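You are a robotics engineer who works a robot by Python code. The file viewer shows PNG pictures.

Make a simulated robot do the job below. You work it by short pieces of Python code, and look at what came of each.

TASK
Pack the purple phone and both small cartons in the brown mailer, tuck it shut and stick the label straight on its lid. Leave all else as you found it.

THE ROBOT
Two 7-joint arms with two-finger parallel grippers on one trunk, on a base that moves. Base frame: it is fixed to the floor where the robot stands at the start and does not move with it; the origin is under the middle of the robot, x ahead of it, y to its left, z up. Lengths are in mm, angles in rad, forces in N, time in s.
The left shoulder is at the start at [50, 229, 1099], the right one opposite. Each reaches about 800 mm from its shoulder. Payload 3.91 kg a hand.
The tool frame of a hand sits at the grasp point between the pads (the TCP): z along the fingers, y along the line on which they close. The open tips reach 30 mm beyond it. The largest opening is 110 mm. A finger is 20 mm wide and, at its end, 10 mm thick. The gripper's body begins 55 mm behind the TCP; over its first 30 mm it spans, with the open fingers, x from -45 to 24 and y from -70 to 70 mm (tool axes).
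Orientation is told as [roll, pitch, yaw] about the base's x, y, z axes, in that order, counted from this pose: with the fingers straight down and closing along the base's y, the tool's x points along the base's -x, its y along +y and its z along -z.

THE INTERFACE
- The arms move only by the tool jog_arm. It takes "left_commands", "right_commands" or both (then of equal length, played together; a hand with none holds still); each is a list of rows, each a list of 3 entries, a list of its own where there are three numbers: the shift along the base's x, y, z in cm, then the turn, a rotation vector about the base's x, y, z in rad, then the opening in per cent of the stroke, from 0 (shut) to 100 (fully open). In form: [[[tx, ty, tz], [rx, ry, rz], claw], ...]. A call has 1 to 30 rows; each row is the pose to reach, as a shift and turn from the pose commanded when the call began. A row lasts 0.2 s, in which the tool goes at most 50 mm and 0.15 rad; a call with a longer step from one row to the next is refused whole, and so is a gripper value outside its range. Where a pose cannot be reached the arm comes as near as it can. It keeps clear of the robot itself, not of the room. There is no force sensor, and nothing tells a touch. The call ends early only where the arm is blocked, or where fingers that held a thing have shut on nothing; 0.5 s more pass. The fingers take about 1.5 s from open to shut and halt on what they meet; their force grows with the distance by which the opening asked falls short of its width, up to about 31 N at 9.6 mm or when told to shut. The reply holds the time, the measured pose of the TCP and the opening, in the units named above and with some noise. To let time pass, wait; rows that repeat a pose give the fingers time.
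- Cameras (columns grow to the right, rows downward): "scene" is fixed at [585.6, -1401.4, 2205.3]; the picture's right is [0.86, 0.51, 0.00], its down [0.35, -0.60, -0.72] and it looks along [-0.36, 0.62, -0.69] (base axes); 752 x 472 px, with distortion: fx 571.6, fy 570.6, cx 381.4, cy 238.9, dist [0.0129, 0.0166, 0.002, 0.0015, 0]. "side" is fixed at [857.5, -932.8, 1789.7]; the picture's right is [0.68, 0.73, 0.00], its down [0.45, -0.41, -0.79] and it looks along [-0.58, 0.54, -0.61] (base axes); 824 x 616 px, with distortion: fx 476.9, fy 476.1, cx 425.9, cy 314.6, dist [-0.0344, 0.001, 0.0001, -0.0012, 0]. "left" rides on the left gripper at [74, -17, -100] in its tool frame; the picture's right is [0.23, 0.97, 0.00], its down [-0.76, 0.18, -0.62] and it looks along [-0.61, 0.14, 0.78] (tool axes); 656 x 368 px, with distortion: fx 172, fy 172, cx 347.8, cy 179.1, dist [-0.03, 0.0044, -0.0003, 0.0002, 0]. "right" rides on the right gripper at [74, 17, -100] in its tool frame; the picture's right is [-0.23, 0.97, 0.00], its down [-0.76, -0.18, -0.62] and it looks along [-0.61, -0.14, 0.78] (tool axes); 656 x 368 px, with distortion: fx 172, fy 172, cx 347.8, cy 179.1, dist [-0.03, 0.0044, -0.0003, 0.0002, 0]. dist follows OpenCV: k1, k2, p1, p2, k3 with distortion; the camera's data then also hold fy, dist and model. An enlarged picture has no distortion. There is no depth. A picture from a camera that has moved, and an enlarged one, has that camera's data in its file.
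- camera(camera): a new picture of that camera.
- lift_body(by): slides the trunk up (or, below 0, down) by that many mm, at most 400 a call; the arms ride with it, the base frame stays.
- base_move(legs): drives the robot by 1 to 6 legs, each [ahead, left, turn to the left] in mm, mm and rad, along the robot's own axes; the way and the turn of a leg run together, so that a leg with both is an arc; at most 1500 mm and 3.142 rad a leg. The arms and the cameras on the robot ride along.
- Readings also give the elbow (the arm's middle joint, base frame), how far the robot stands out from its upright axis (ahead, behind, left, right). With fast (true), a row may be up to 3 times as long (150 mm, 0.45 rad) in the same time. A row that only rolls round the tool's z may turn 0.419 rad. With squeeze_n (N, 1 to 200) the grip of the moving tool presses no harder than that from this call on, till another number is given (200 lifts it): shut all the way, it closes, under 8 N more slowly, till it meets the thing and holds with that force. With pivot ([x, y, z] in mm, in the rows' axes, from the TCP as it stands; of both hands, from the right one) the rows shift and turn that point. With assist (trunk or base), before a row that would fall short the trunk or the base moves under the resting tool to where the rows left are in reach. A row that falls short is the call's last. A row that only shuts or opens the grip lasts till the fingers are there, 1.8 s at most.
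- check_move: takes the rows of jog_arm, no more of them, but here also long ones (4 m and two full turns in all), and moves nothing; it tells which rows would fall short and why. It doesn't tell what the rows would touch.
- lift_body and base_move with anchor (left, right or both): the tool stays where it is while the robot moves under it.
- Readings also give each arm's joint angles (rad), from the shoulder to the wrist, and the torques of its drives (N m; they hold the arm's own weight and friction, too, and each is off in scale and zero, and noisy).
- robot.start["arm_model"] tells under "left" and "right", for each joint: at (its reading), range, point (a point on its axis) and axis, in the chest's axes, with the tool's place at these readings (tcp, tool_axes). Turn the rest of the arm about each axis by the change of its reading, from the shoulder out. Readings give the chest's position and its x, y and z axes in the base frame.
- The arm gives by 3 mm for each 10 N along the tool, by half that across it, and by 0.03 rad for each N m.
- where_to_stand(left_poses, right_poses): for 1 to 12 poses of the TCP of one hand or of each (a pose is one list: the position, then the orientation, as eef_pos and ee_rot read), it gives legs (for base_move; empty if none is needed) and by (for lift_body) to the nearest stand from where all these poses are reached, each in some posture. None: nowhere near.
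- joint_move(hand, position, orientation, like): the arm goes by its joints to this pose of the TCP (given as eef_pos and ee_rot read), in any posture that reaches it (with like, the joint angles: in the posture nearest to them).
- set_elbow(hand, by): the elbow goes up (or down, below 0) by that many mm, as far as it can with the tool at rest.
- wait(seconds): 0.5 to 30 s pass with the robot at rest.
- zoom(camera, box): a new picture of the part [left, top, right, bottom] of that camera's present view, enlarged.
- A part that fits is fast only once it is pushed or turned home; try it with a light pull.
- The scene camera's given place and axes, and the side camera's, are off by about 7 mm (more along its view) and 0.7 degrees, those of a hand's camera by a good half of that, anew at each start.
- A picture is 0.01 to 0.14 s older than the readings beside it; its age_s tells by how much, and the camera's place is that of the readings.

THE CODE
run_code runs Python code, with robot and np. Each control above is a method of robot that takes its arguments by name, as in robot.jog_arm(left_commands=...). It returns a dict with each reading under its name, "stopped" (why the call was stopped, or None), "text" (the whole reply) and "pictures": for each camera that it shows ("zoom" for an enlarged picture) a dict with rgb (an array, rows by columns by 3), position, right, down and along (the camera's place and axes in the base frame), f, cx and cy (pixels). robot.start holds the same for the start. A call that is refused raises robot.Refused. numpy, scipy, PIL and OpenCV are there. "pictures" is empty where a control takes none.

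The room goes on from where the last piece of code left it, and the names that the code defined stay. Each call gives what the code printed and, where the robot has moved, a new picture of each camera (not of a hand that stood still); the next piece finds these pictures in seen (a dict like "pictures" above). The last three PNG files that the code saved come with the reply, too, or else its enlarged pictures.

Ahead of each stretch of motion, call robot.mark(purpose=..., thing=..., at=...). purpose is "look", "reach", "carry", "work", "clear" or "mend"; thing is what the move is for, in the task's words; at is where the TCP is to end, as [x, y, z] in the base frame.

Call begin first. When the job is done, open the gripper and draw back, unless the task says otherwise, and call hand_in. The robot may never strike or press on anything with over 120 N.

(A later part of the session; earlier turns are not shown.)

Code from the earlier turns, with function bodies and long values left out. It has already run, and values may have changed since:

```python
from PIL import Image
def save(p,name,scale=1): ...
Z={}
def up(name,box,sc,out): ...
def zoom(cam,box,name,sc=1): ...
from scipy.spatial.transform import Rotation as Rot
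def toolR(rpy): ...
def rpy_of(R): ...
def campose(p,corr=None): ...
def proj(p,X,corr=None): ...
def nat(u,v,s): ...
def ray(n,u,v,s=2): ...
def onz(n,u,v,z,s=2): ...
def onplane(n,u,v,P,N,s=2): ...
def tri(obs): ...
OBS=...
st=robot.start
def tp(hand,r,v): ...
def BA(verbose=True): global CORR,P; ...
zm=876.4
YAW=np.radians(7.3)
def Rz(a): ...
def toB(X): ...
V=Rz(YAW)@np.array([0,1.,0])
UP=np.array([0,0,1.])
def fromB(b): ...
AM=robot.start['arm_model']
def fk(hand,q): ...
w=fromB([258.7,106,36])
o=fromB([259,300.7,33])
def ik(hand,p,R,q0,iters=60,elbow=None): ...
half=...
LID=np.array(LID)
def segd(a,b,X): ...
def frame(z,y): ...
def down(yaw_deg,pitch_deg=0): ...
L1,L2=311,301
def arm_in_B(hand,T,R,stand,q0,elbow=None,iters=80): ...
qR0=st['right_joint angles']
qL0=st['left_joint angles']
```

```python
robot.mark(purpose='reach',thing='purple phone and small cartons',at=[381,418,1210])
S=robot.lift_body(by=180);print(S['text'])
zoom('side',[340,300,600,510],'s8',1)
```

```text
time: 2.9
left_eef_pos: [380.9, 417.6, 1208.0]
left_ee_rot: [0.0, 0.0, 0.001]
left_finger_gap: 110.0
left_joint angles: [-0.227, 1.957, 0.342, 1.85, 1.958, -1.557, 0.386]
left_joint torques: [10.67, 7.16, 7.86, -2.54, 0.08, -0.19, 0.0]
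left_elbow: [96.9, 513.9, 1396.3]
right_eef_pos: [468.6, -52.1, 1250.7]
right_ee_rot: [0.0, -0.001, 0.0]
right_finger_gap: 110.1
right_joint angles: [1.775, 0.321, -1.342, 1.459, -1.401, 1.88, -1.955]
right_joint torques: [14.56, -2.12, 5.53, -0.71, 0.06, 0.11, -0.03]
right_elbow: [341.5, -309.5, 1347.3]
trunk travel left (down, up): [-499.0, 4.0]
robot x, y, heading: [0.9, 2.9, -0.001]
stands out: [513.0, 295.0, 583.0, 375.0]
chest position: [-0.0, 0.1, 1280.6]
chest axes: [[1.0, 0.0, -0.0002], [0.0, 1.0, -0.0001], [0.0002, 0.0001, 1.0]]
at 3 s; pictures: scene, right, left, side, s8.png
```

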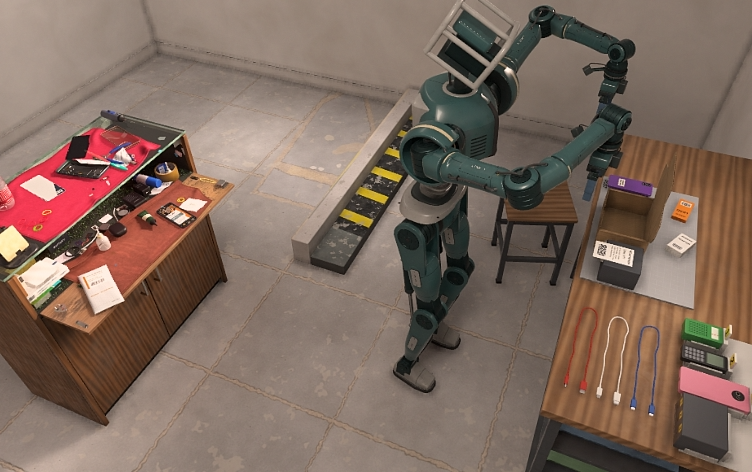

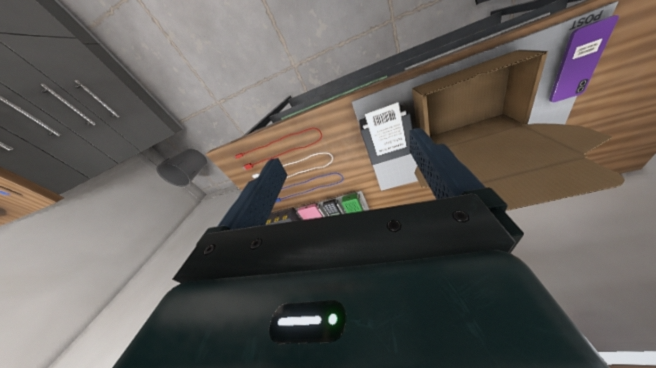

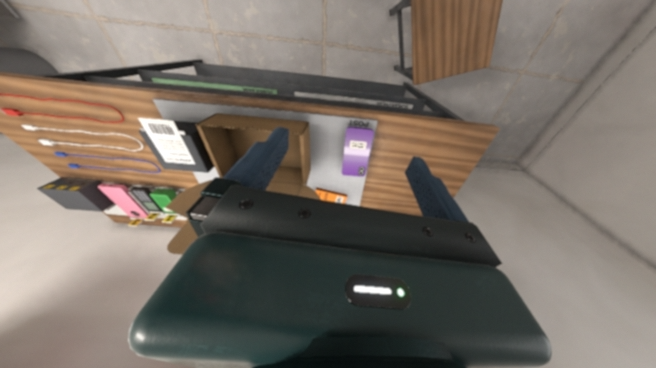

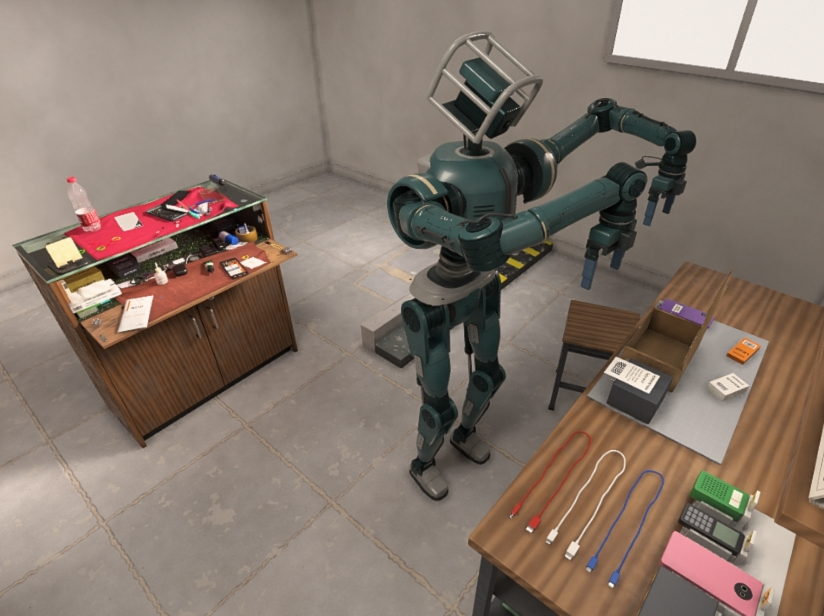

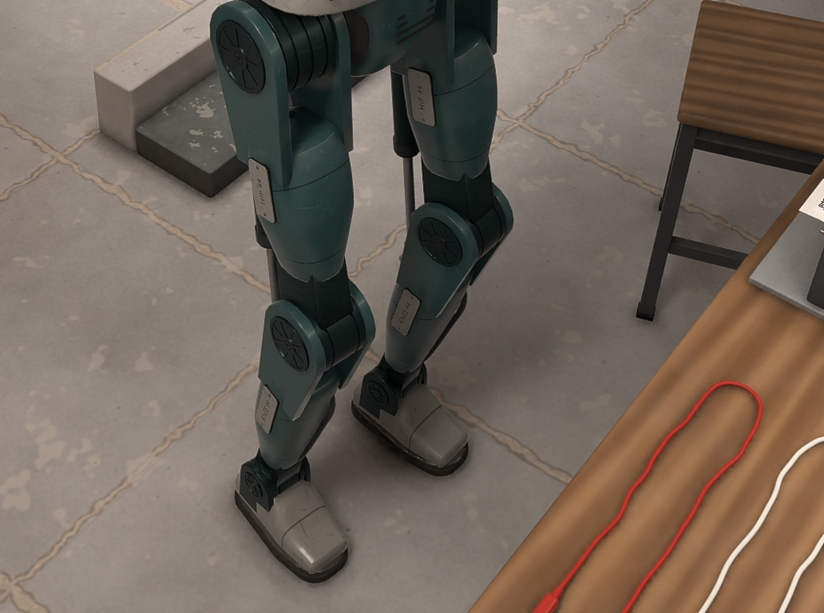

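```python
print('knee',onplane('s8',290,343,[0,-212,0],np.array([0,1.,0]),1),'toe',onz('s8',335,578,0,1))
from PIL import ImageDraw
def overlay(name,lines=(),pts=(),sc=2,out=None):
    p=Z[name];im=Image.fromarray(p['rgb'].astype('uint8'));im=im.resize((im.width*sc,im.height*sc),Image.LANCZOS);d=ImageDraw.Draw(im)
    for L in lines:
        uv=(proj(p,np.array(L))+.5)*sc-.5;d.line([tuple(x) for x in uv],fill=(0,255,255),width=1)
    for X in pts:
        u,v=(proj(p,X)+.5)*sc-.5;d.ellipse([u-3,v-3,u+3,v+3],outline=(255,0,0))
    im.save(out or name+'.png')
zoom('right',[440,0,640,210],'r6',2);zoom('left',[130,100,400,260],'l6',2);zoom('left',[290,105,400,210],'l7',2)
for n in('r6','l6','l7'): overlay(n,pts=list(P.values()))
```

```text
knee [  88.6 -212.   550.7] toe [ 104.  -135.5    0. ]
at 3 s; pictures: r6.png, l6.png, l7.png
```

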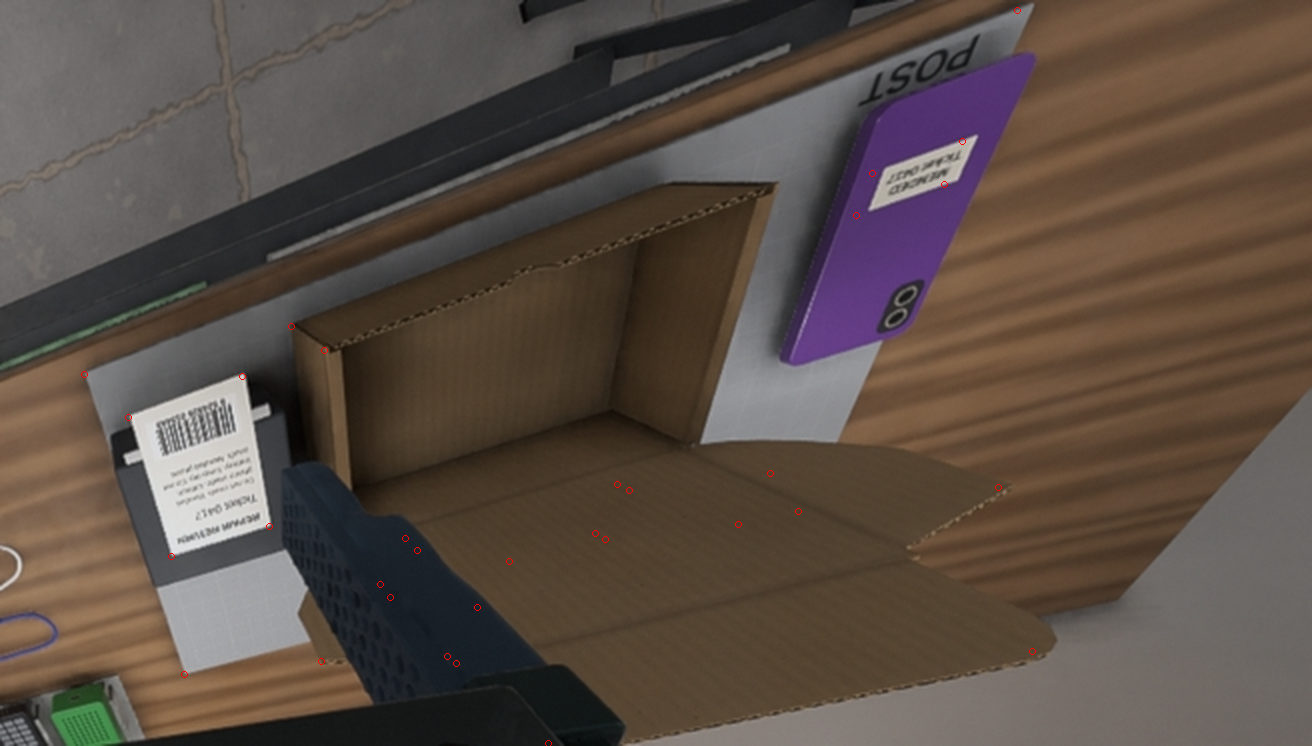

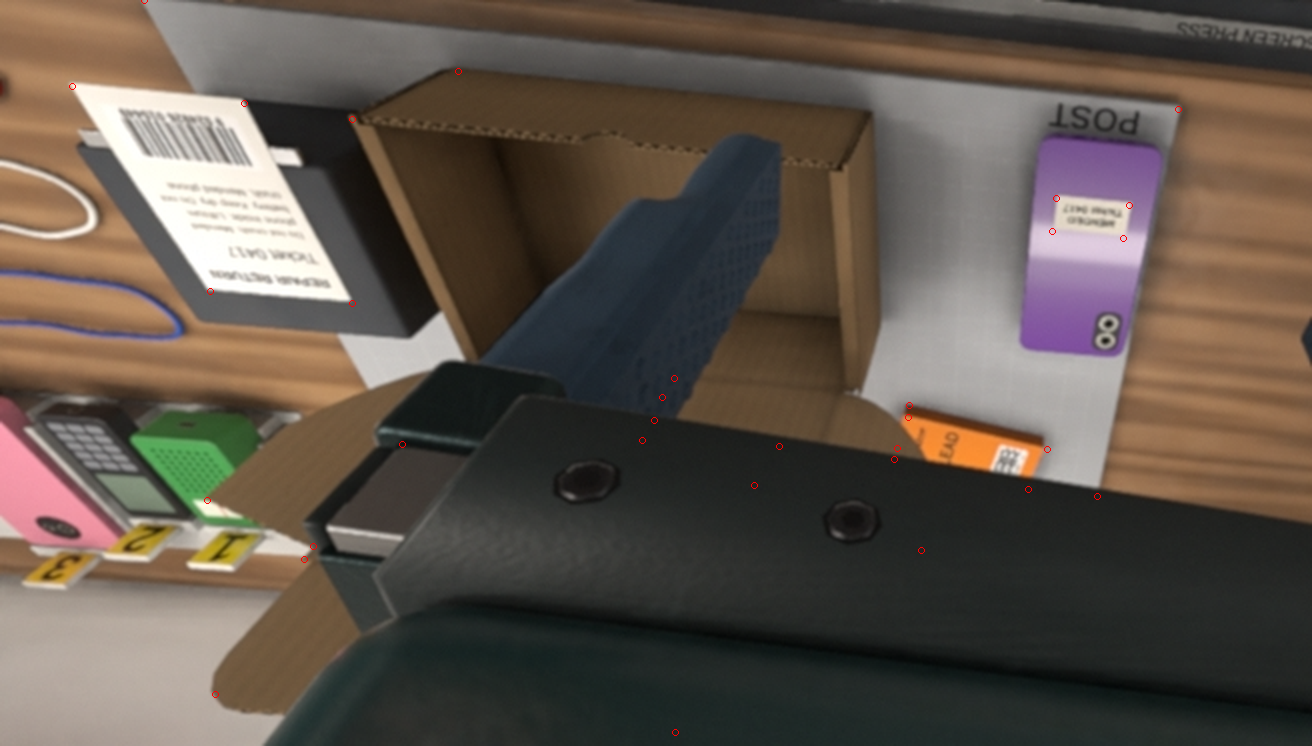

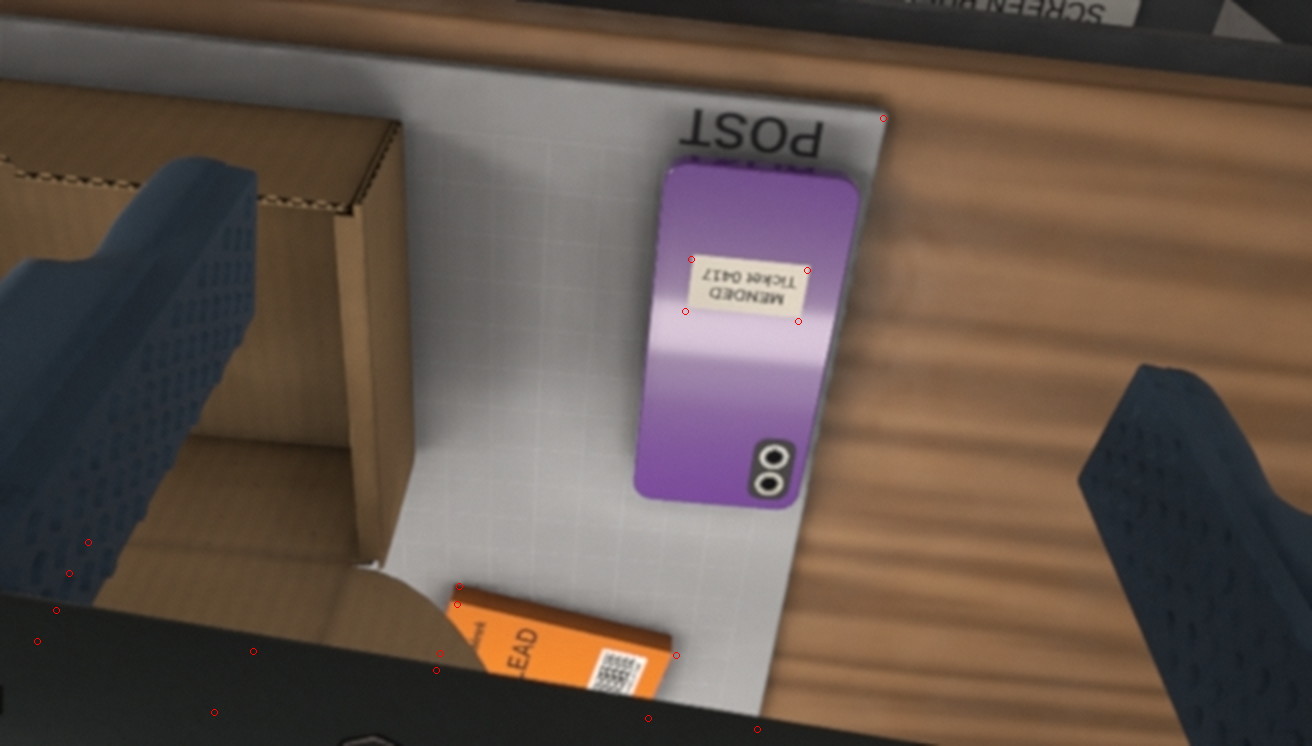

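```python
for k,o in [('mNL',('r6',1034,4,2)),('pl1',('r6',977,135,2)),('pl2',('r6',959,178,2)),('pl3',('r6',868,211,2)),('pl4',('r6',884,169,2)),('mNR',('r6',86,373,2)),('mFR',('r6',187,673,2)),
 ('labNR',('r6',131,414,2)),('labNL',('r6',245,374,2)),('labFR',('r6',173,555,2)),('labFL',('r6',271,524,2)),('wgL',('r6',1008,485,2)),
 ('mNL',('l7',887,114,2)),('pl1',('l7',811,265,2)),('pl2',('l7',802,317,2)),('pl3',('l7',687,307,2)),('pl4',('l7',693,254,2)),('oA',('l7',673,653,2)),('oD',('l7',453,602,2)),
 ('labNR',('l6',72,85,2)),('labFR',('l6',209,290,2)),('labFL',('l6',353,301,2)),('wgR',('l6',207,500,2))]: OBS[k].append(o)
BA()
for k in ['bNRt','pl1','pl3','oA','oC','wA','wC','wgL','wgR','lidR','labNR','labNL']: print(k,toB(P[k]))
def leg_to(S,xy,hd):
    x,y,h=S['robot x, y, heading'];x,y=S['chest position'][:2]
    d=Rz(-h)[:2,:2]@(np.array(xy)-[x,y]);th=hd-h
    Vm=np.eye(2) if abs(th)<1e-6 else np.array([[np.sin(th),-(1-np.cos(th))],[1-np.cos(th),np.sin(th)]])/th
    a=np.linalg.solve(Vm,d);return [float(a[0]),float(a[1]),float(th)]
leg=leg_to(S,fromB([-265,115,0])[:2],YAW+np.radians(15));print(leg)
robot.mark(purpose='reach',thing='purple phone and small cartons',at=fromB([-5,615,332]).tolist())
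S=robot.base_move(legs=[leg]);print(S['text'])
```

```text
cost 28.06799993186307 287
scene [  4.3  -0.6 -10.6] [0.01, -0.12, 0.11]
side [-1.5 -0.1  4.2] [0.29, -0.05, -0.18]
left [-1.6  1.3 -3.9] [-0.27, -0.57, -0.16]
right [ 4.5 -0.7 -1.1] [-0.02, -0.07, -0.24]
oA [712.7 488.1 891.5] [0.2, 0.2, 0.5]
oB [759.7 484.3 891.4] [0.3, 0.3]
oC [750.5 375.1 891.4] [0.8, 0.7]
oD [703.9 379.8 891.5] [0.7, 0.6, 0.2]
oCb [750.5 377.2 877.6] [0.7, 0.6]
oDb [703.5 381.3 877.6] [0.3, 0.3]
wA [747.4 290.8 900.4] [0.1, 0.1]
wB [795.4 272.6 900.3] [0.2, 0.2]
wC [764.9 190.7 900.3] [0.5, 0.5]
wD [717.1 208.5 900.4] [0.1, 0.1]
wCb [765.1 191.  877.6] [0.9, 0.7]
wDb [717.2 209.1 877.6] [0.1, 0.1]
mFL [767.6 547.1 877.6] [0.2, 0.2]
mFR [839.1  -6.9 877.5] [0.5, 0.4, 0.5]
mNR [513.2 -49.  877.3] [0.2, 0.2, 1.3, 1.3, 0.2]
mNL [442.5 504.5 877.4] [0.6, 0.2, 0.7, 0.6]
labNR [527.5 -22.6 953.1] [0.3, 0.7, 0.2, 0.3, 1.1, 0.2]
labNL [517.8  53.3 952.9] [0.5, 0.2, 0.7, 0.1]
labFR [640.6  -8.2 954.6] [0.2, 0.6, 0.4, 0.4, 0.3, 0.5]
labFL [630.8  67.5 954.1] [0.1, 0.3, 1.0, 0.5, 0.4, 0.3]
bNRt [513.3 103.4 955.2] [0.9, 1.2, 2.3, 0.6]
bNRb [514.6 105.  877.8] [1.2, 0.9]
pl1 [497.3 491.  897.2] [0.2, 0.4, 0.5, 0.1, 0.8]
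pl2 [518.8 494.  897.3] [0.6, 0.1, 0.9, 0.9, 0.6]
pl3 [524.8 450.3 897.2] [0.4, 0.2, 0.6, 0.2, 0.3]
pl4 [503.  447.4 897.2] [0.2, 0.4, 0.0, 0.2, 0.6]
tL [ 635.   322.3 1166.7] [0.0, 0.0]
tR [ 658.1  146.1 1161.7] [0.2, 0.2]
wgL [ 624.3  407.1 1068.7] [0.4, 0.2, 0.6]
wgR [ 667.6   68.7 1070.2] [0.5, 0.7, 1.4, 0.2]
wgRi [ 658.5  132.5 1092.2] [0.4, 0.6, 2.0]
lidR [ 658.5  134.  1099.3] [0.2, 0.4, 0.8]
[0.3, 1.2, 0.3, 0.4, 0.9, 0.9, 0.6, 1.0, 0.3, 0.4, 0.5, 0.9, 1.3, 0.3]
bNRt [ 0.2 -0.7 78.8]
pl1 [ 33.6 385.8  20.8]
pl3 [ 55.7 341.9  20.8]
oA [246.9 355.5  15.1]
oC [270.  238.7  15. ]
wA [256.2 155.4  24. ]
wC [260.9  53.9  23.9]
wgL [148.9 286.4 192.3]
wgR [148.9 -54.8 193.8]
lidR [148.1  11.1 222.9]
labNR [  -1.7 -127.5   76.7]
labNL [ -1.7 -51.   76.5]
[268.37948121088783, 136.36453697530882, 0.3902084231947355]
time: 9.5
left_eef_pos: [436.5, 666.7, 1210.5]
left_ee_rot: [0.002, 0.001, 0.327]
left_finger_gap: 110.0
left_joint angles: [-0.227, 1.958, 0.342, 1.848, 1.96, -1.559, 0.386]
left_joint torques: [10.33, 6.86, 7.22, -2.05, -0.03, -0.05, 0.04]
left_elbow: [135.8, 665.2, 1395.0]
right_eef_pos: [668.6, 249.5, 1249.8]
right_ee_rot: [0.0, -0.001, 0.327]
right_finger_gap: 110.1
right_joint angles: [1.777, 0.319, -1.34, 1.457, -1.401, 1.881, -1.955]
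right_joint torques: [14.14, -1.8, 5.26, -0.59, -0.04, 0.01, -0.01]
right_elbow: [631.7, -33.7, 1345.2]
trunk travel left (down, up): [-500.0, 3.0]
robot x, y, heading: [212.5, 148.5, 0.324]
stands out: [513.0, 295.0, 583.0, 374.0]
chest position: [210.3, 148.2, 1279.9]
chest axes: [[0.9474, 0.3202, 0.0], [-0.3202, 0.9474, 0.0], [0.0, 0.0, 1.0]]
stopped in leg 1: the robot was blocked (the scanner: something stands in the base's way); the commanded pose is now the measured one
at 10 s; pictures: scene, right, left, side
```

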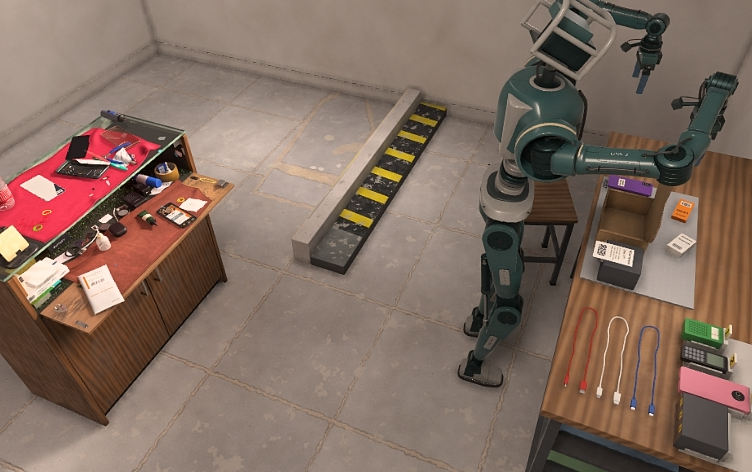

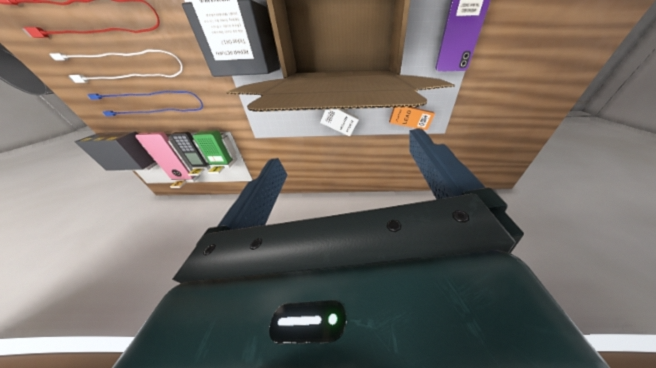

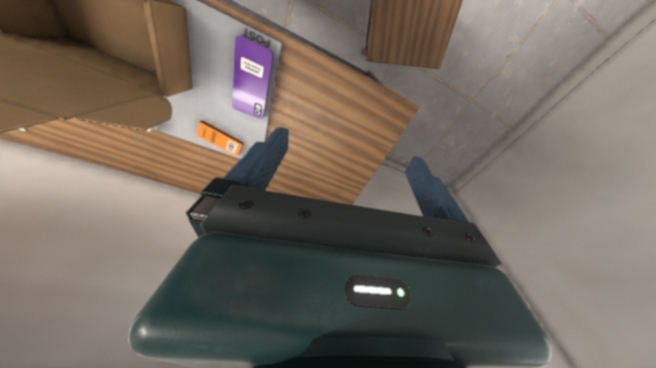

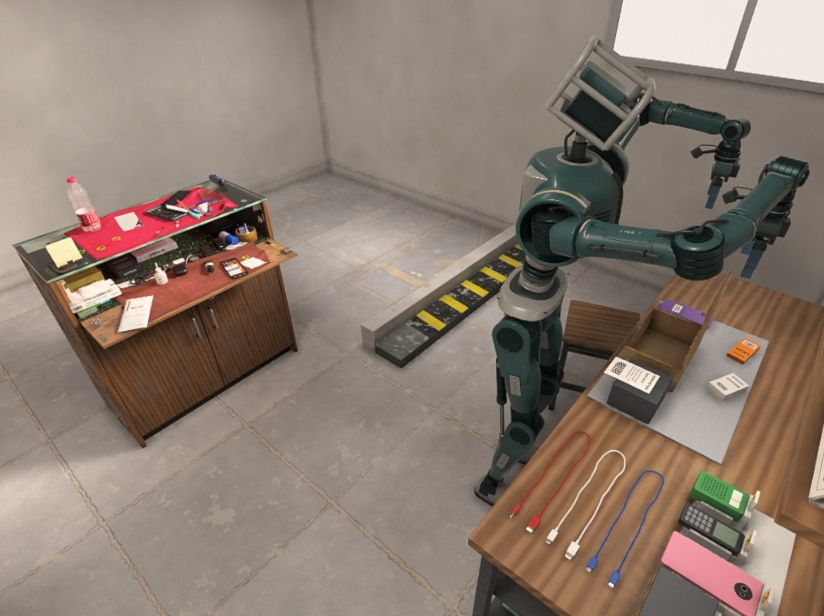

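```python
zm=877.5;O=np.array([513.2,103.3,zm])
def stand_of(S):
    c=toB(S['chest position']);a=np.array(S['chest axes'])[0]
    return (c[0],c[1],np.degrees(np.arctan2(a[1],a[0])-YAW),S['chest position'][2]-1099.8)
sd=stand_of(S);print(sd)
Wc=toB(np.mean([P[k] for k in('wA','wB','wC','wD')],0));Oc=toB(np.mean([P[k] for k in('oA','oB','oC','oD')],0));print(Wc,Oc)
def flipz(R): return R@np.diag([-1.,-1,1])
for lean in(0,10,20,30):
  for fl in (0,1):
    R=down(62.5,-lean);R=flipz(R) if fl else R
    T=np.array([Wc[0],Wc[1],8])-30*R[:,2]
    q0=np.array(qR0);q0[6]=0 if fl else -2.9
    for el in(None,[0,0,1]):
        q,err,pts=arm_in_B('right',T,R,sd,q0,el)
        print(lean,fl,round(err),round(segd(pts[4],pts[5],LID)),pts[3].round(),pts[5].round(),q.round(2).tolist())
zoom('side',[660,130,824,300],'s9',2);overlay('s9',pts=[tp('right',S,v) for v in([0,0,-190],[0,0,0],[10,-65,30],[-10,-65,30],[74,17,-100],[24,-70,-55],[-24,-70,-55])]+[tp('left',S,v) for v in([10,-65,30],[-10,-65,30])])
zoom('right',[210,0,490,150],'r7',2);overlay('r7',pts=list(P.values()))
zoom('left',[130,10,310,165],'l8',2);overlay('l8',pts=list(P.values()))
```

```text
(np.float64(-294.73962573431936), np.float64(83.02393041764138), np.float64(11.374102597695328), 180.10000000000014)
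[258.5 105.4  22.9] [258.5 298.1  14. ]
0 0 59 55 [ 103. -127.  339.] [259. 105. 228.] [1.38, 0.24, -1.86, 1.07, -1.58, 1.19, -2.98]
0 0 71 56 [ 108. -100.  388.] [259. 105. 228.] [1.56, 0.15, -2.25, 1.07, -1.21, 0.99, -2.98]
0 1 0 51 [  94. -134.  305.] [258. 105. 228.] [1.25, 0.26, -1.6, 1.07, -1.8, 1.33, -0.05]
0 1 10 57 [102. -65. 420.] [258. 108. 230.] [1.68, 0.02, -2.55, 1.07, -0.84, 0.83, -0.2]
10 0 39 60 [ 104. -165.  349.] [241.  71. 225.] [1.41, 0.36, -1.92, 1.25, -1.6, 0.97, -2.98]
10 0 52 60 [ 110. -133.  402.] [241.  71. 225.] [1.61, 0.25, -2.29, 1.25, -1.26, 0.74, -2.98]
10 1 0 57 [  88. -177.  297.] [241.  72. 225.] [1.2, 0.4, -1.56, 1.25, -1.86, 1.17, -0.0]
10 1 35 54 [105. -92. 439.] [238.  82. 233.] [1.74, 0.1, -2.55, 1.26, -0.86, 0.57, -0.17]
20 0 21 61 [ 100. -196.  356.] [224.  39. 215.] [1.44, 0.46, -1.99, 1.39, -1.65, 0.73, -2.98]
20 0 32 59 [ 109. -157.  412.] [224.  39. 215.] [1.65, 0.33, -2.37, 1.39, -1.32, 0.49, -2.98]
20 1 0 50 [  76. -213.  287.] [224.  39. 215.] [1.14, 0.51, -1.52, 1.39, -1.92, 1.0, 0.02]
20 1 107 45 [ 104. -106.  456.] [216.  71. 241.] [1.8, 0.15, -2.55, 1.41, -0.77, 0.28, -0.25]
30 0 3 48 [  90. -226.  346.] [208.   8. 199.] [1.39, 0.56, -1.97, 1.48, -1.78, 0.55, -2.98]
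30 0 2 53 [ 108. -159.  428.] [208.   8. 199.] [1.71, 0.32, -2.54, 1.48, -1.36, 0.16, -2.98]
30 1 0 36 [  60. -243.  276.] [208.   8. 199.] [1.07, 0.61, -1.48, 1.48, -1.98, 0.81, 0.02]
30 1 107 43 [ 107. -134.  449.] [204.  41. 225.] [1.78, 0.24, -2.55, 1.5, -0.79, 0.06, -0.31]
at 10 s; pictures: s9.png, r7.png, l8.png
```

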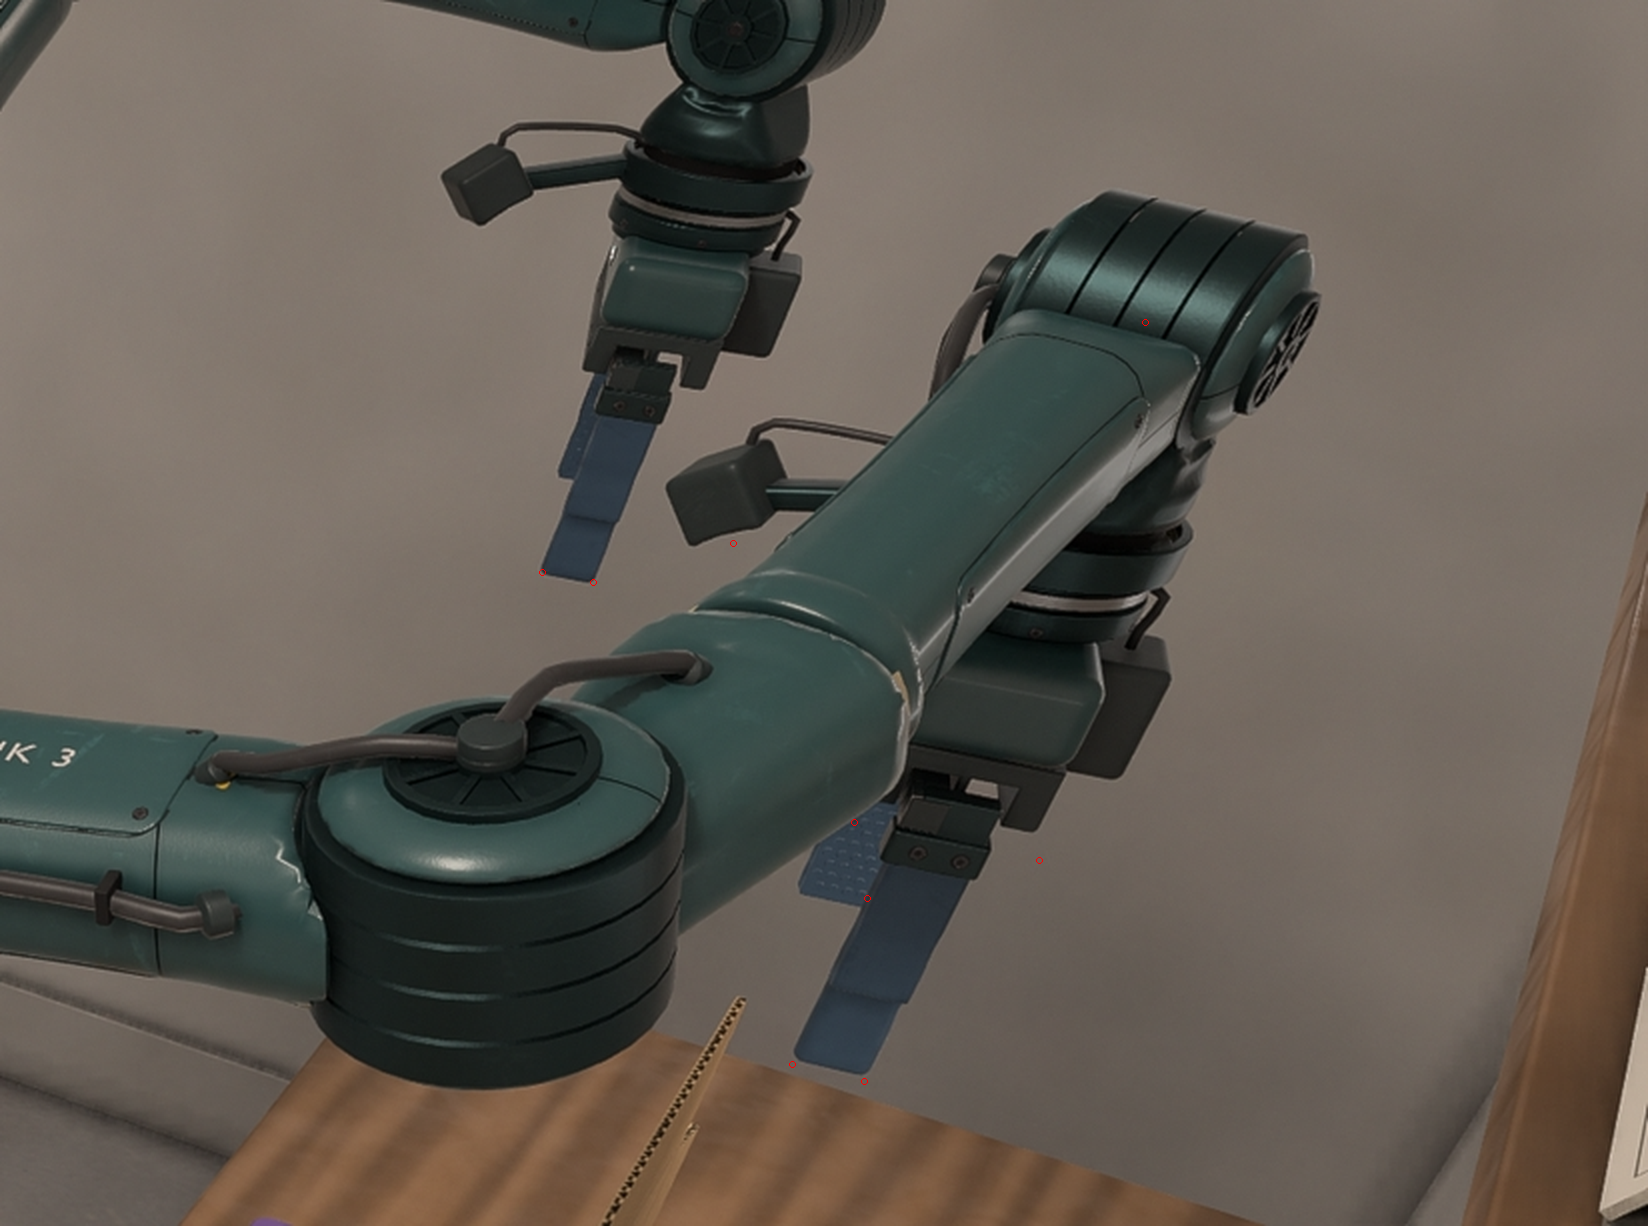

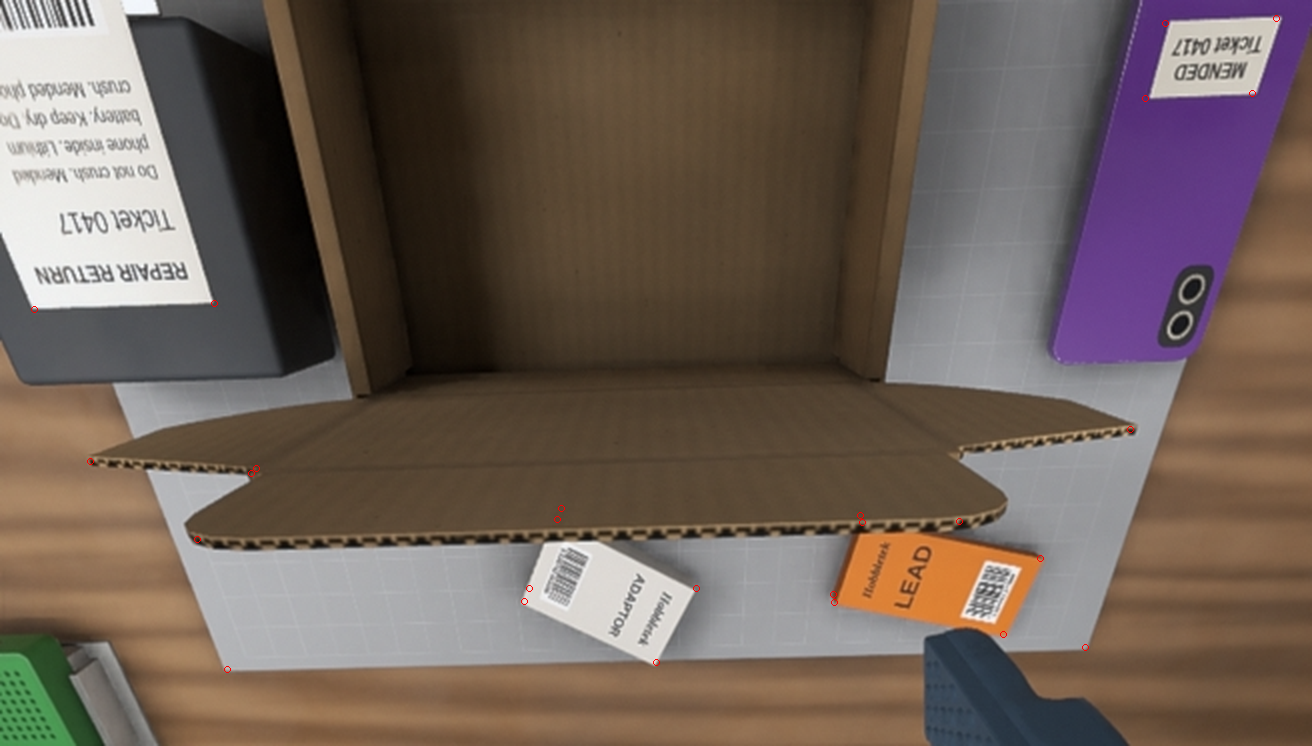

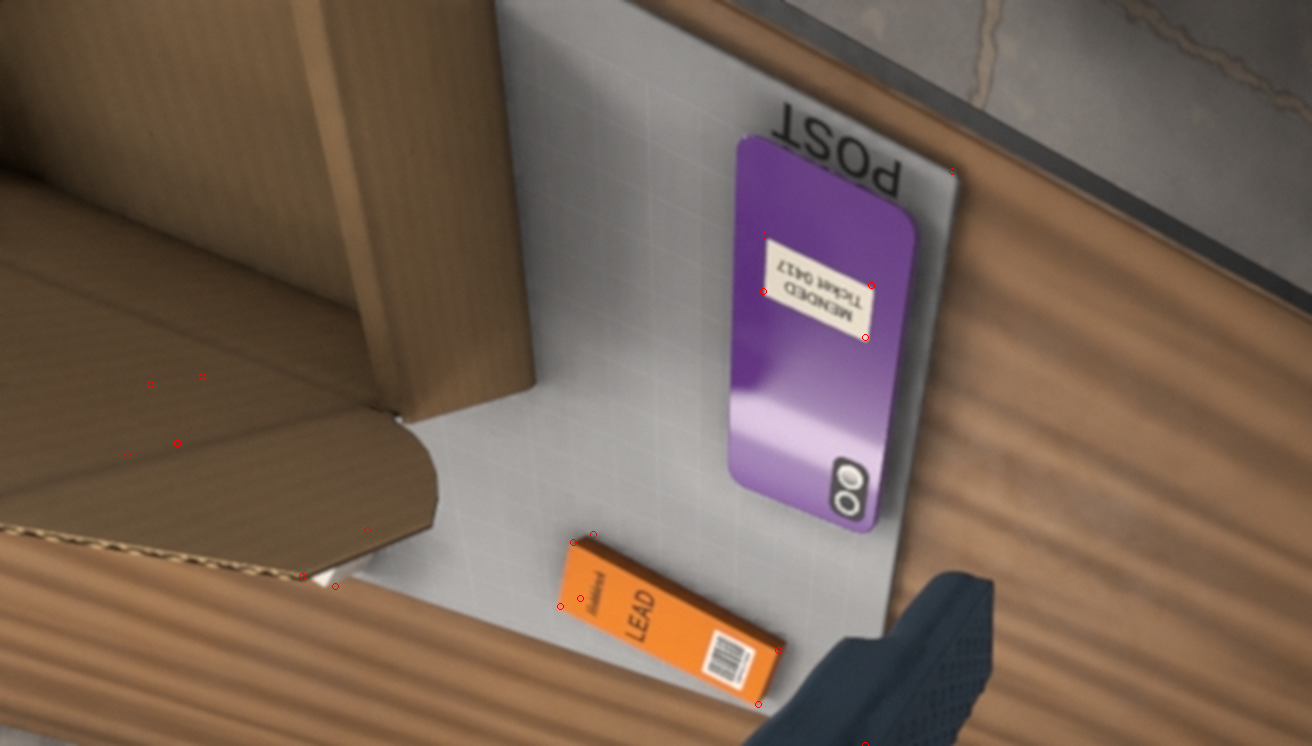

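```python
for k,o in [('pl1',('r7',1281,16,2)),('pl2',('r7',1257,92,2)),('pl3',('r7',1149,98,2)),('pl4',('r7',1169,22,2)),('labFR',('r7',34,310,2)),('labFL',('r7',214,302,2)),('wA',('r7',697,588,2)),('wB',('r7',656,664,2)),('oA',('r7',1042,559,2)),
 ('pl1',('l8',875,288,2)),('pl2',('l8',868,342,2)),('pl3',('l8',764,294,2)),('pl4',('l8',765,237,2)),('oA',('l8',782,655,2)),('oB',('l8',761,708,2)),('oD',('l8',572,543,2)),('oC',('l8',559,608,2))]: OBS[k].append(o)
BA(False)
for k in ['mNL','mFR','bNRt','pl1','pl3','oA','oC','wA','wC','wgL','wgR','lidR','labNR','labNL']: print(k,toB(P[k]))
zp=P['pl1'][2]
for o in [('l7',651,330),('l7',831,345),('l7',765,168),('l7',715,505),('l8',733,300),('l8',896,380)]: print(o,toB(onz(*o,zp)))
e=onz('c3',400,624,zp);print('edge',toB(e),toB(onplane('c3',390,654,e,V)))
from scipy.interpolate import PchipInterpolator
from scipy.spatial.transform import Slerp
RB=Rz(YAW)
def meas(h,S_=None):
    S_=S_ or S;return toB(S_[h+'_eef_pos']),RB.T@toolR(S_[h+'_ee_rot'])
CMD={h:[*meas(h),100.] for h in('left','right')}
def ang(A,B): return np.linalg.norm(Rot.from_matrix(A@B.T).as_rotvec())
def path(h,wps,step=35,rstep=.12,blend=30,n=None,start=None,end_step=None):
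    """wps: (pos,R,claw); corners rounded; returns poses"""
    W=[tuple(start or CMD[h])]+[(np.array(p,float),R,c) for p,R,c in wps]
    L=[max(np.linalg.norm(b[0]-a[0]),ang(a[1],b[1])*step/rstep,1e-3) for a,b in zip(W[:-1],W[1:])]
    s=np.r_[0,np.cumsum(L)];sl=Slerp(s,Rot.from_matrix([w[1] for w in W]));Pp=np.array([w[0] for w in W])
    lin=lambda t:np.array([np.interp(t,s,Pp[:,i]) for i in range(3)])
    def pos(t):
        for k in range(1,len(s)-1):
            b=min(blend,L[k-1]/2,L[k]/2)
            if abs(t-s[k])<b:
                x=(t-s[k]+b)/2/b;return (1-x)**2*lin(s[k]-b)+2*x*(1-x)*Pp[k]+x*x*lin(s[k]+b)
        return lin(t)
    n=n or max(2,int(np.ceil(s[-1]/step+1.5)))
    w=np.ones(n)
    if n>=3: w[0]=.5;w[-1]=.3
    if n>=5: w[-2]=.7
    ts=np.minimum(np.cumsum(w)/w.sum()*s[-1],s[-1])
    return [(pos(t),sl(t).as_matrix(),float(np.interp(t,s,[w_[2] for w_ in W]))) for t in ts]
def rows(h,poses):
    p0,R0_,_=CMD[h]
    return [[(RB@(np.array(p)-p0)/10).round(4).tolist(),(RB@Rot.from_matrix(R@R0_.T).as_rotvec()).round(5).tolist(),round(float(c),2)] for p,R,c in poses]
def show():
    for h in('left','right'):
        p,R=meas(h);print(h,p,'err',p-CMD[h][0],np.degrees(Rot.from_matrix(R@CMD[h][1].T).as_rotvec()),'gap',S[h+'_finger_gap'],'q',S[h+'_joint angles'],'elbow',toB(S[h+'_elbow']))
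    print('t',S['time'],'chest z',S['chest position'][2],'stopped:',S['stopped'])
def run(left=None,right=None,**kw):
    global S
    D={h:v for h,v in(('left',left),('right',right)) if v};N=max(len(v) for v in D.values())
    D={h:v+[v[-1]]*(N-len(v)) for h,v in D.items()}
    for i in range(0,N,30):
        S=robot.jog_arm(**{h+'_commands':rows(h,v[i:i+30]) for h,v in D.items()},**kw)
        for h,v in D.items():
            p,R,c=v[i:i+30][-1];CMD[h]=[np.array(p,float),R,c]
        extra=[l for l in S['text'].split('\n') if l.split(':')[0] not in st]
        if extra: print(extra)
        if S['stopped']:
            for h in D: CMD[h][:2]=meas(h)
            break
    show();return not S['stopped']
def check(left=None,right=None):
    D={h:v for h,v in(('left',left),('right',right)) if v};N=max(len(v) for v in D.values())
    D={h:v+[v[-1]]*(N-len(v)) for h,v in D.items()};idx=np.unique(np.linspace(0,N-1,min(N,30)).round().astype(int))
    print(robot.check_move(**{h+'_commands':rows(h,[v[i] for i in idx]) for h,v in D.items()})['text'])
def sim(h,poses,q=None,every=3,stand=None,obst=None):
    q=np.array(S[h+'_joint angles']) if q is None else q
    for i,(p,R,c) in enumerate(poses):
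        q,err,pts=arm_in_B(h,p,R,stand or stand_of(S),q)
        if every and (i%every==0 or i==len(poses)-1 or err>2): print(i,p.round(),'err',round(err),'clr',round(segd(pts[4],pts[5],LID if obst is None else obst)),'elbow',pts[3].round(),q.round(2).tolist())
    return q
def mark(purpose,thing,pB): robot.mark(purpose=purpose,thing=thing,at=fromB(pB).round(1).tolist())
pc=lambda mm:mm/1.1
A=path('left',[([75,363.5,110],down(0),pc(96)),([75,363.5,40],down(0),pc(96))])
Bp=path('left',[([70,360,145],down(0),0),([50,200,145],down(-70),0),([65,116,130],down(-90),0),([65,116,35],down(-90),0)],start=A[-1])
Cp=path('left',[([60,116,140],down(-90),0),([50,300,160],down(-90),0),([150,380,160],down(-100),0),([258,298,100],down(-102),0),([258,298,33],down(-102),0)],start=Bp[-1])
sim('left',A+Bp+Cp);check(left=A);check(left=A+Bp);check(left=A+Bp+Cp)
```

```text
mNL [-19.3 407.7  -0.5]
mFR [ 310.4 -150.2   -0.3]
bNRt [ 0.2  0.2 77.6]
pl1 [ 33.4 387.8  19.4]
pl3 [ 55.7 343.5  19.5]
oA [247.4 357.9  13.7]
oC [270.5 239.9  14. ]
wA [256.6 156.5  23.3]
wC [261.5  54.7  23.3]
wgL [148.9 288.2 191.3]
wgR [149.1 -53.5 192.7]
lidR [148.3  12.4 222. ]
labNR [  -1.5 -126.7   75.4]
labNL [ -1.5 -50.2  75.3]
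('l7', 651, 330) [ 66.6 330.7  19.4]
('l7', 831, 345) [ 65.8 401.5  19.4]
('l7', 765, 168) [ -2.8 365.2  19.4]
('l7', 715, 505) [149.5 365.9  19.4]
('l8', 733, 300) [ 64.4 330.6  19.4]
('l8', 896, 380) [ 67.1 402.3  19.4]
edge [101.9 330.9  19.4] [102.3 330.9  10.6]
0 [ -0. 558. 321.] err 0 clr 443 elbow [-297.  605.  520.] [-0.26, 1.97, 0.35, 1.88, 1.96, -1.52, 0.41]
3 [ 25. 492. 250.] err 0 clr 345 elbow [-241.  593.  537.] [-0.55, 2.12, 0.42, 2.0, 1.93, -1.22, 0.55]
6 [ 50. 427. 179.] err 0 clr 246 elbow [-158.  563.  538.] [-0.85, 2.35, 0.51, 2.01, 1.87, -0.95, 0.72]
9 [ 73. 367. 105.] err 6 clr 153 elbow [-83. 527. 499.] [-1.13, 2.55, 0.62, 1.92, 1.74, -0.81, 0.89]
10 [ 75. 364.  73.] err 68 clr 155 elbow [-83. 527. 499.] [-1.13, 2.55, 0.59, 1.88, 1.7, -0.74, 0.92]
11 [ 75. 364.  50.] err 110 clr 158 elbow [-83. 528. 499.] [-1.13, 2.55, 0.56, 1.85, 1.67, -0.68, 0.95]
12 [ 75. 364.  40.] err 128 clr 159 elbow [-84. 528. 498.] [-1.13, 2.55, 0.55, 1.84, 1.66, -0.66, 0.96]
13 [ 74. 363.  57.] err 97 clr 156 elbow [-83. 528. 499.] [-1.13, 2.55, 0.56, 1.86, 1.68, -0.7, 0.95]
14 [ 73. 362.  91.] err 37 clr 153 elbow [-83. 527. 499.] [-1.13, 2.55, 0.61, 1.91, 1.71, -0.78, 0.92]
15 [ 71. 360. 124.] err 0 clr 162 elbow [-87. 526. 509.] [-1.09, 2.55, 0.64, 1.95, 1.76, -0.85, 0.9]
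18 [ 65. 324. 145.] err 0 clr 153 elbow [-83. 525. 503.] [-1.13, 2.55, 0.79, 2.0, 1.73, -0.97, 0.74]
19 [ 64. 309. 145.] err 21 clr 150 elbow [-82. 524. 503.] [-1.13, 2.55, 0.83, 2.01, 1.71, -0.98, 0.67]
20 [ 62. 294. 145.] err 44 clr 149 elbow [-82. 524. 503.] [-1.13, 2.55, 0.86, 2.02, 1.7, -0.99, 0.61]
21 [ 60. 278. 145.] err 66 clr 149 elbow [-82. 524. 504.] [-1.13, 2.55, 0.89, 2.02, 1.69, -1.0, 0.54]
22 [ 58. 263. 145.] err 89 clr 150 elbow [-82. 523. 504.] [-1.13, 2.55, 0.92, 2.03, 1.68, -1.01, 0.47]
23 [ 56. 248. 145.] err 112 clr 151 elbow [-82. 523. 505.] [-1.13, 2.55, 0.95, 2.03, 1.68, -1.02, 0.4]
24 [ 54. 233. 145.] err 135 clr 153 elbow [-82. 523. 505.] [-1.13, 2.55, 0.98, 2.04, 1.67, -1.03, 0.33]
25 [ 52. 218. 145.] err 159 clr 155 elbow [-82. 523. 506.] [-1.13, 2.55, 1.0, 2.04, 1.66, -1.03, 0.26]
26 [ 51. 201. 144.] err 187 clr 157 elbow [-82. 522. 506.] [-1.13, 2.55, 1.02, 2.04, 1.66, -1.04, 0.18]
27 [ 54. 177. 141.] err 230 clr 160 elbow [-82. 522. 507.] [-1.13, 2.55, 1.05, 2.02, 1.65, -1.04, 0.12]
28 [ 59. 149. 136.] err 282 clr 163 elbow [-82. 522. 507.] [-1.13, 2.55, 1.08, 2.0, 1.65, -1.04, 0.06]
29 [ 63. 125. 127.] err 330 clr 165 elbow [-82. 522. 507.] [-1.13, 2.55, 1.09, 1.98, 1.63, -1.03, -0.01]
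30 [ 65. 116. 102.] err 368 clr 160 elbow [-82. 522. 507.] [-1.13, 2.55, 1.05, 1.97, 1.58, -0.98, 0.02]
31 [ 65. 116.  69.] err 402 clr 153 elbow [-82. 523. 506.] [-1.13, 2.55, 0.99, 1.97, 1.5, -0.92, 0.07]
32 [ 65. 116.  45.] err 429 clr 151 elbow [-82. 523. 505.] [-1.13, 2.55, 0.95, 1.97, 1.44, -0.88, 0.11]
33 [ 65. 116.  35.] err 440 clr 150 elbow [-82. 523. 505.] [-1.13, 2.55, 0.94, 1.97, 1.41, -0.87, 0.13]
34 [ 64. 116.  52.] err 420 clr 151 elbow [-82. 523. 505.] [-1.13, 2.55, 0.96, 1.97, 1.45, -0.9, 0.1]
35 [ 63. 116.  86.] err 383 clr 156 elbow [-82. 523. 506.] [-1.13, 2.55, 1.02, 1.98, 1.54, -0.95, 0.05]
36 [ 61. 117. 120.] err 348 clr 164 elbow [-82. 522. 507.] [-1.13, 2.55, 1.08, 1.98, 1.61, -1.02, 0.0]
37 [ 59. 133. 140.] err 304 clr 168 elbow [-82. 522. 507.] [-1.13, 2.55, 1.1, 1.99, 1.65, -1.05, -0.05]
38 [ 57. 165. 145.] err 247 clr 163 elbow [-82. 522. 507.] [-1.13, 2.55, 1.08, 2.01, 1.67, -1.06, -0.12]
39 [ 56. 199. 149.] err 188 clr 159 elbow [-82. 522. 506.] [-1.13, 2.55, 1.04, 2.02, 1.67, -1.05, -0.2]
40 [ 54. 233. 153.] err 127 clr 154 elbow [-82. 523. 506.] [-1.13, 2.55, 0.99, 2.04, 1.68, -1.05, -0.28]
41 [ 52. 267. 156.] err 65 clr 152 elbow [-82. 523. 505.] [-1.13, 2.55, 0.94, 2.06, 1.69, -1.04, -0.36]
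42 [ 57. 298. 159.] err 14 clr 150 elbow [-82. 524. 504.] [-1.13, 2.55, 0.88, 2.05, 1.72, -1.03, -0.47]
45 [131. 364. 160.] err 15 clr 181 elbow [-82. 525. 502.] [-1.13, 2.55, 0.8, 1.72, 1.89, -1.03, -0.99]
46 [157. 371. 155.] err 59 clr 208 elbow [-82. 525. 502.] [-1.13, 2.55, 0.8, 1.6, 1.94, -1.03, -1.11]
47 [182. 356. 142.] err 130 clr 233 elbow [-82. 525. 503.] [-1.13, 2.55, 0.82, 1.5, 1.97, -1.02, -1.14]
48 [207. 337. 128.] err 204 clr 257 elbow [-82. 524. 503.] [-1.13, 2.55, 0.83, 1.41, 2.0, -1.01, -1.16]
49 [232. 318. 114.] err 275 clr 279 elbow [-82. 524. 503.] [-1.13, 2.55, 0.84, 1.33, 2.02, -0.99, -1.17]
50 [252. 303.  97.] err 337 clr 294 elbow [-82. 524. 503.] [-1.13, 2.55, 0.84, 1.28, 2.04, -0.96, -1.19]
51 [258. 298.  67.] err 380 clr 294 elbow [-82. 525. 502.] [-1.13, 2.55, 0.8, 1.26, 2.05, -0.9, -1.18]
52 [258. 298.  43.] err 406 clr 291 elbow [-82. 525. 502.] [-1.13, 2.55, 0.77, 1.27, 2.05, -0.84, -1.18]
53 [258. 298.  33.] err 418 clr 290 elbow [-82. 525. 501.] [-1.13, 2.55, 0.75, 1.27, 2.05, -0.82, -1.17]
left hand would fall short: row 11, 12, 13 (row 11: joint 1, 2 at its end (1 is at the shoulder); short by 23.0 mm and 0.0 rad; another posture of the arm reaches the last pose; with assist the robot looks for a place from which the rows are in reach)
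left hand would fall short: row 10, 11, 12, 13, 19, 20, 21, 22, 23, 24, 25, 26, 27, 28, 29, 30 (row 10: joint 1, 2 at its end (1 is at the shoulder); short by 23.0 mm and 0.0 rad; another posture of the arm reaches the last pose; with assist the robot looks for a place from which the rows are in reach)
left hand would fall short: row 7, 8, 9, 12, 13, 14, 15, 16, 17, 18, 19, 20, 21, 22, 23, 24, 26, 27, 28, 29, 30 (row 7: joint 1, 2 at its end (1 is at the shoulder); short by 47.0 mm and 0.0 rad; another posture of the arm reaches the last pose; with assist the robot looks for a place from which the rows are in reach)
at 10 s; pictures: scene, side
```

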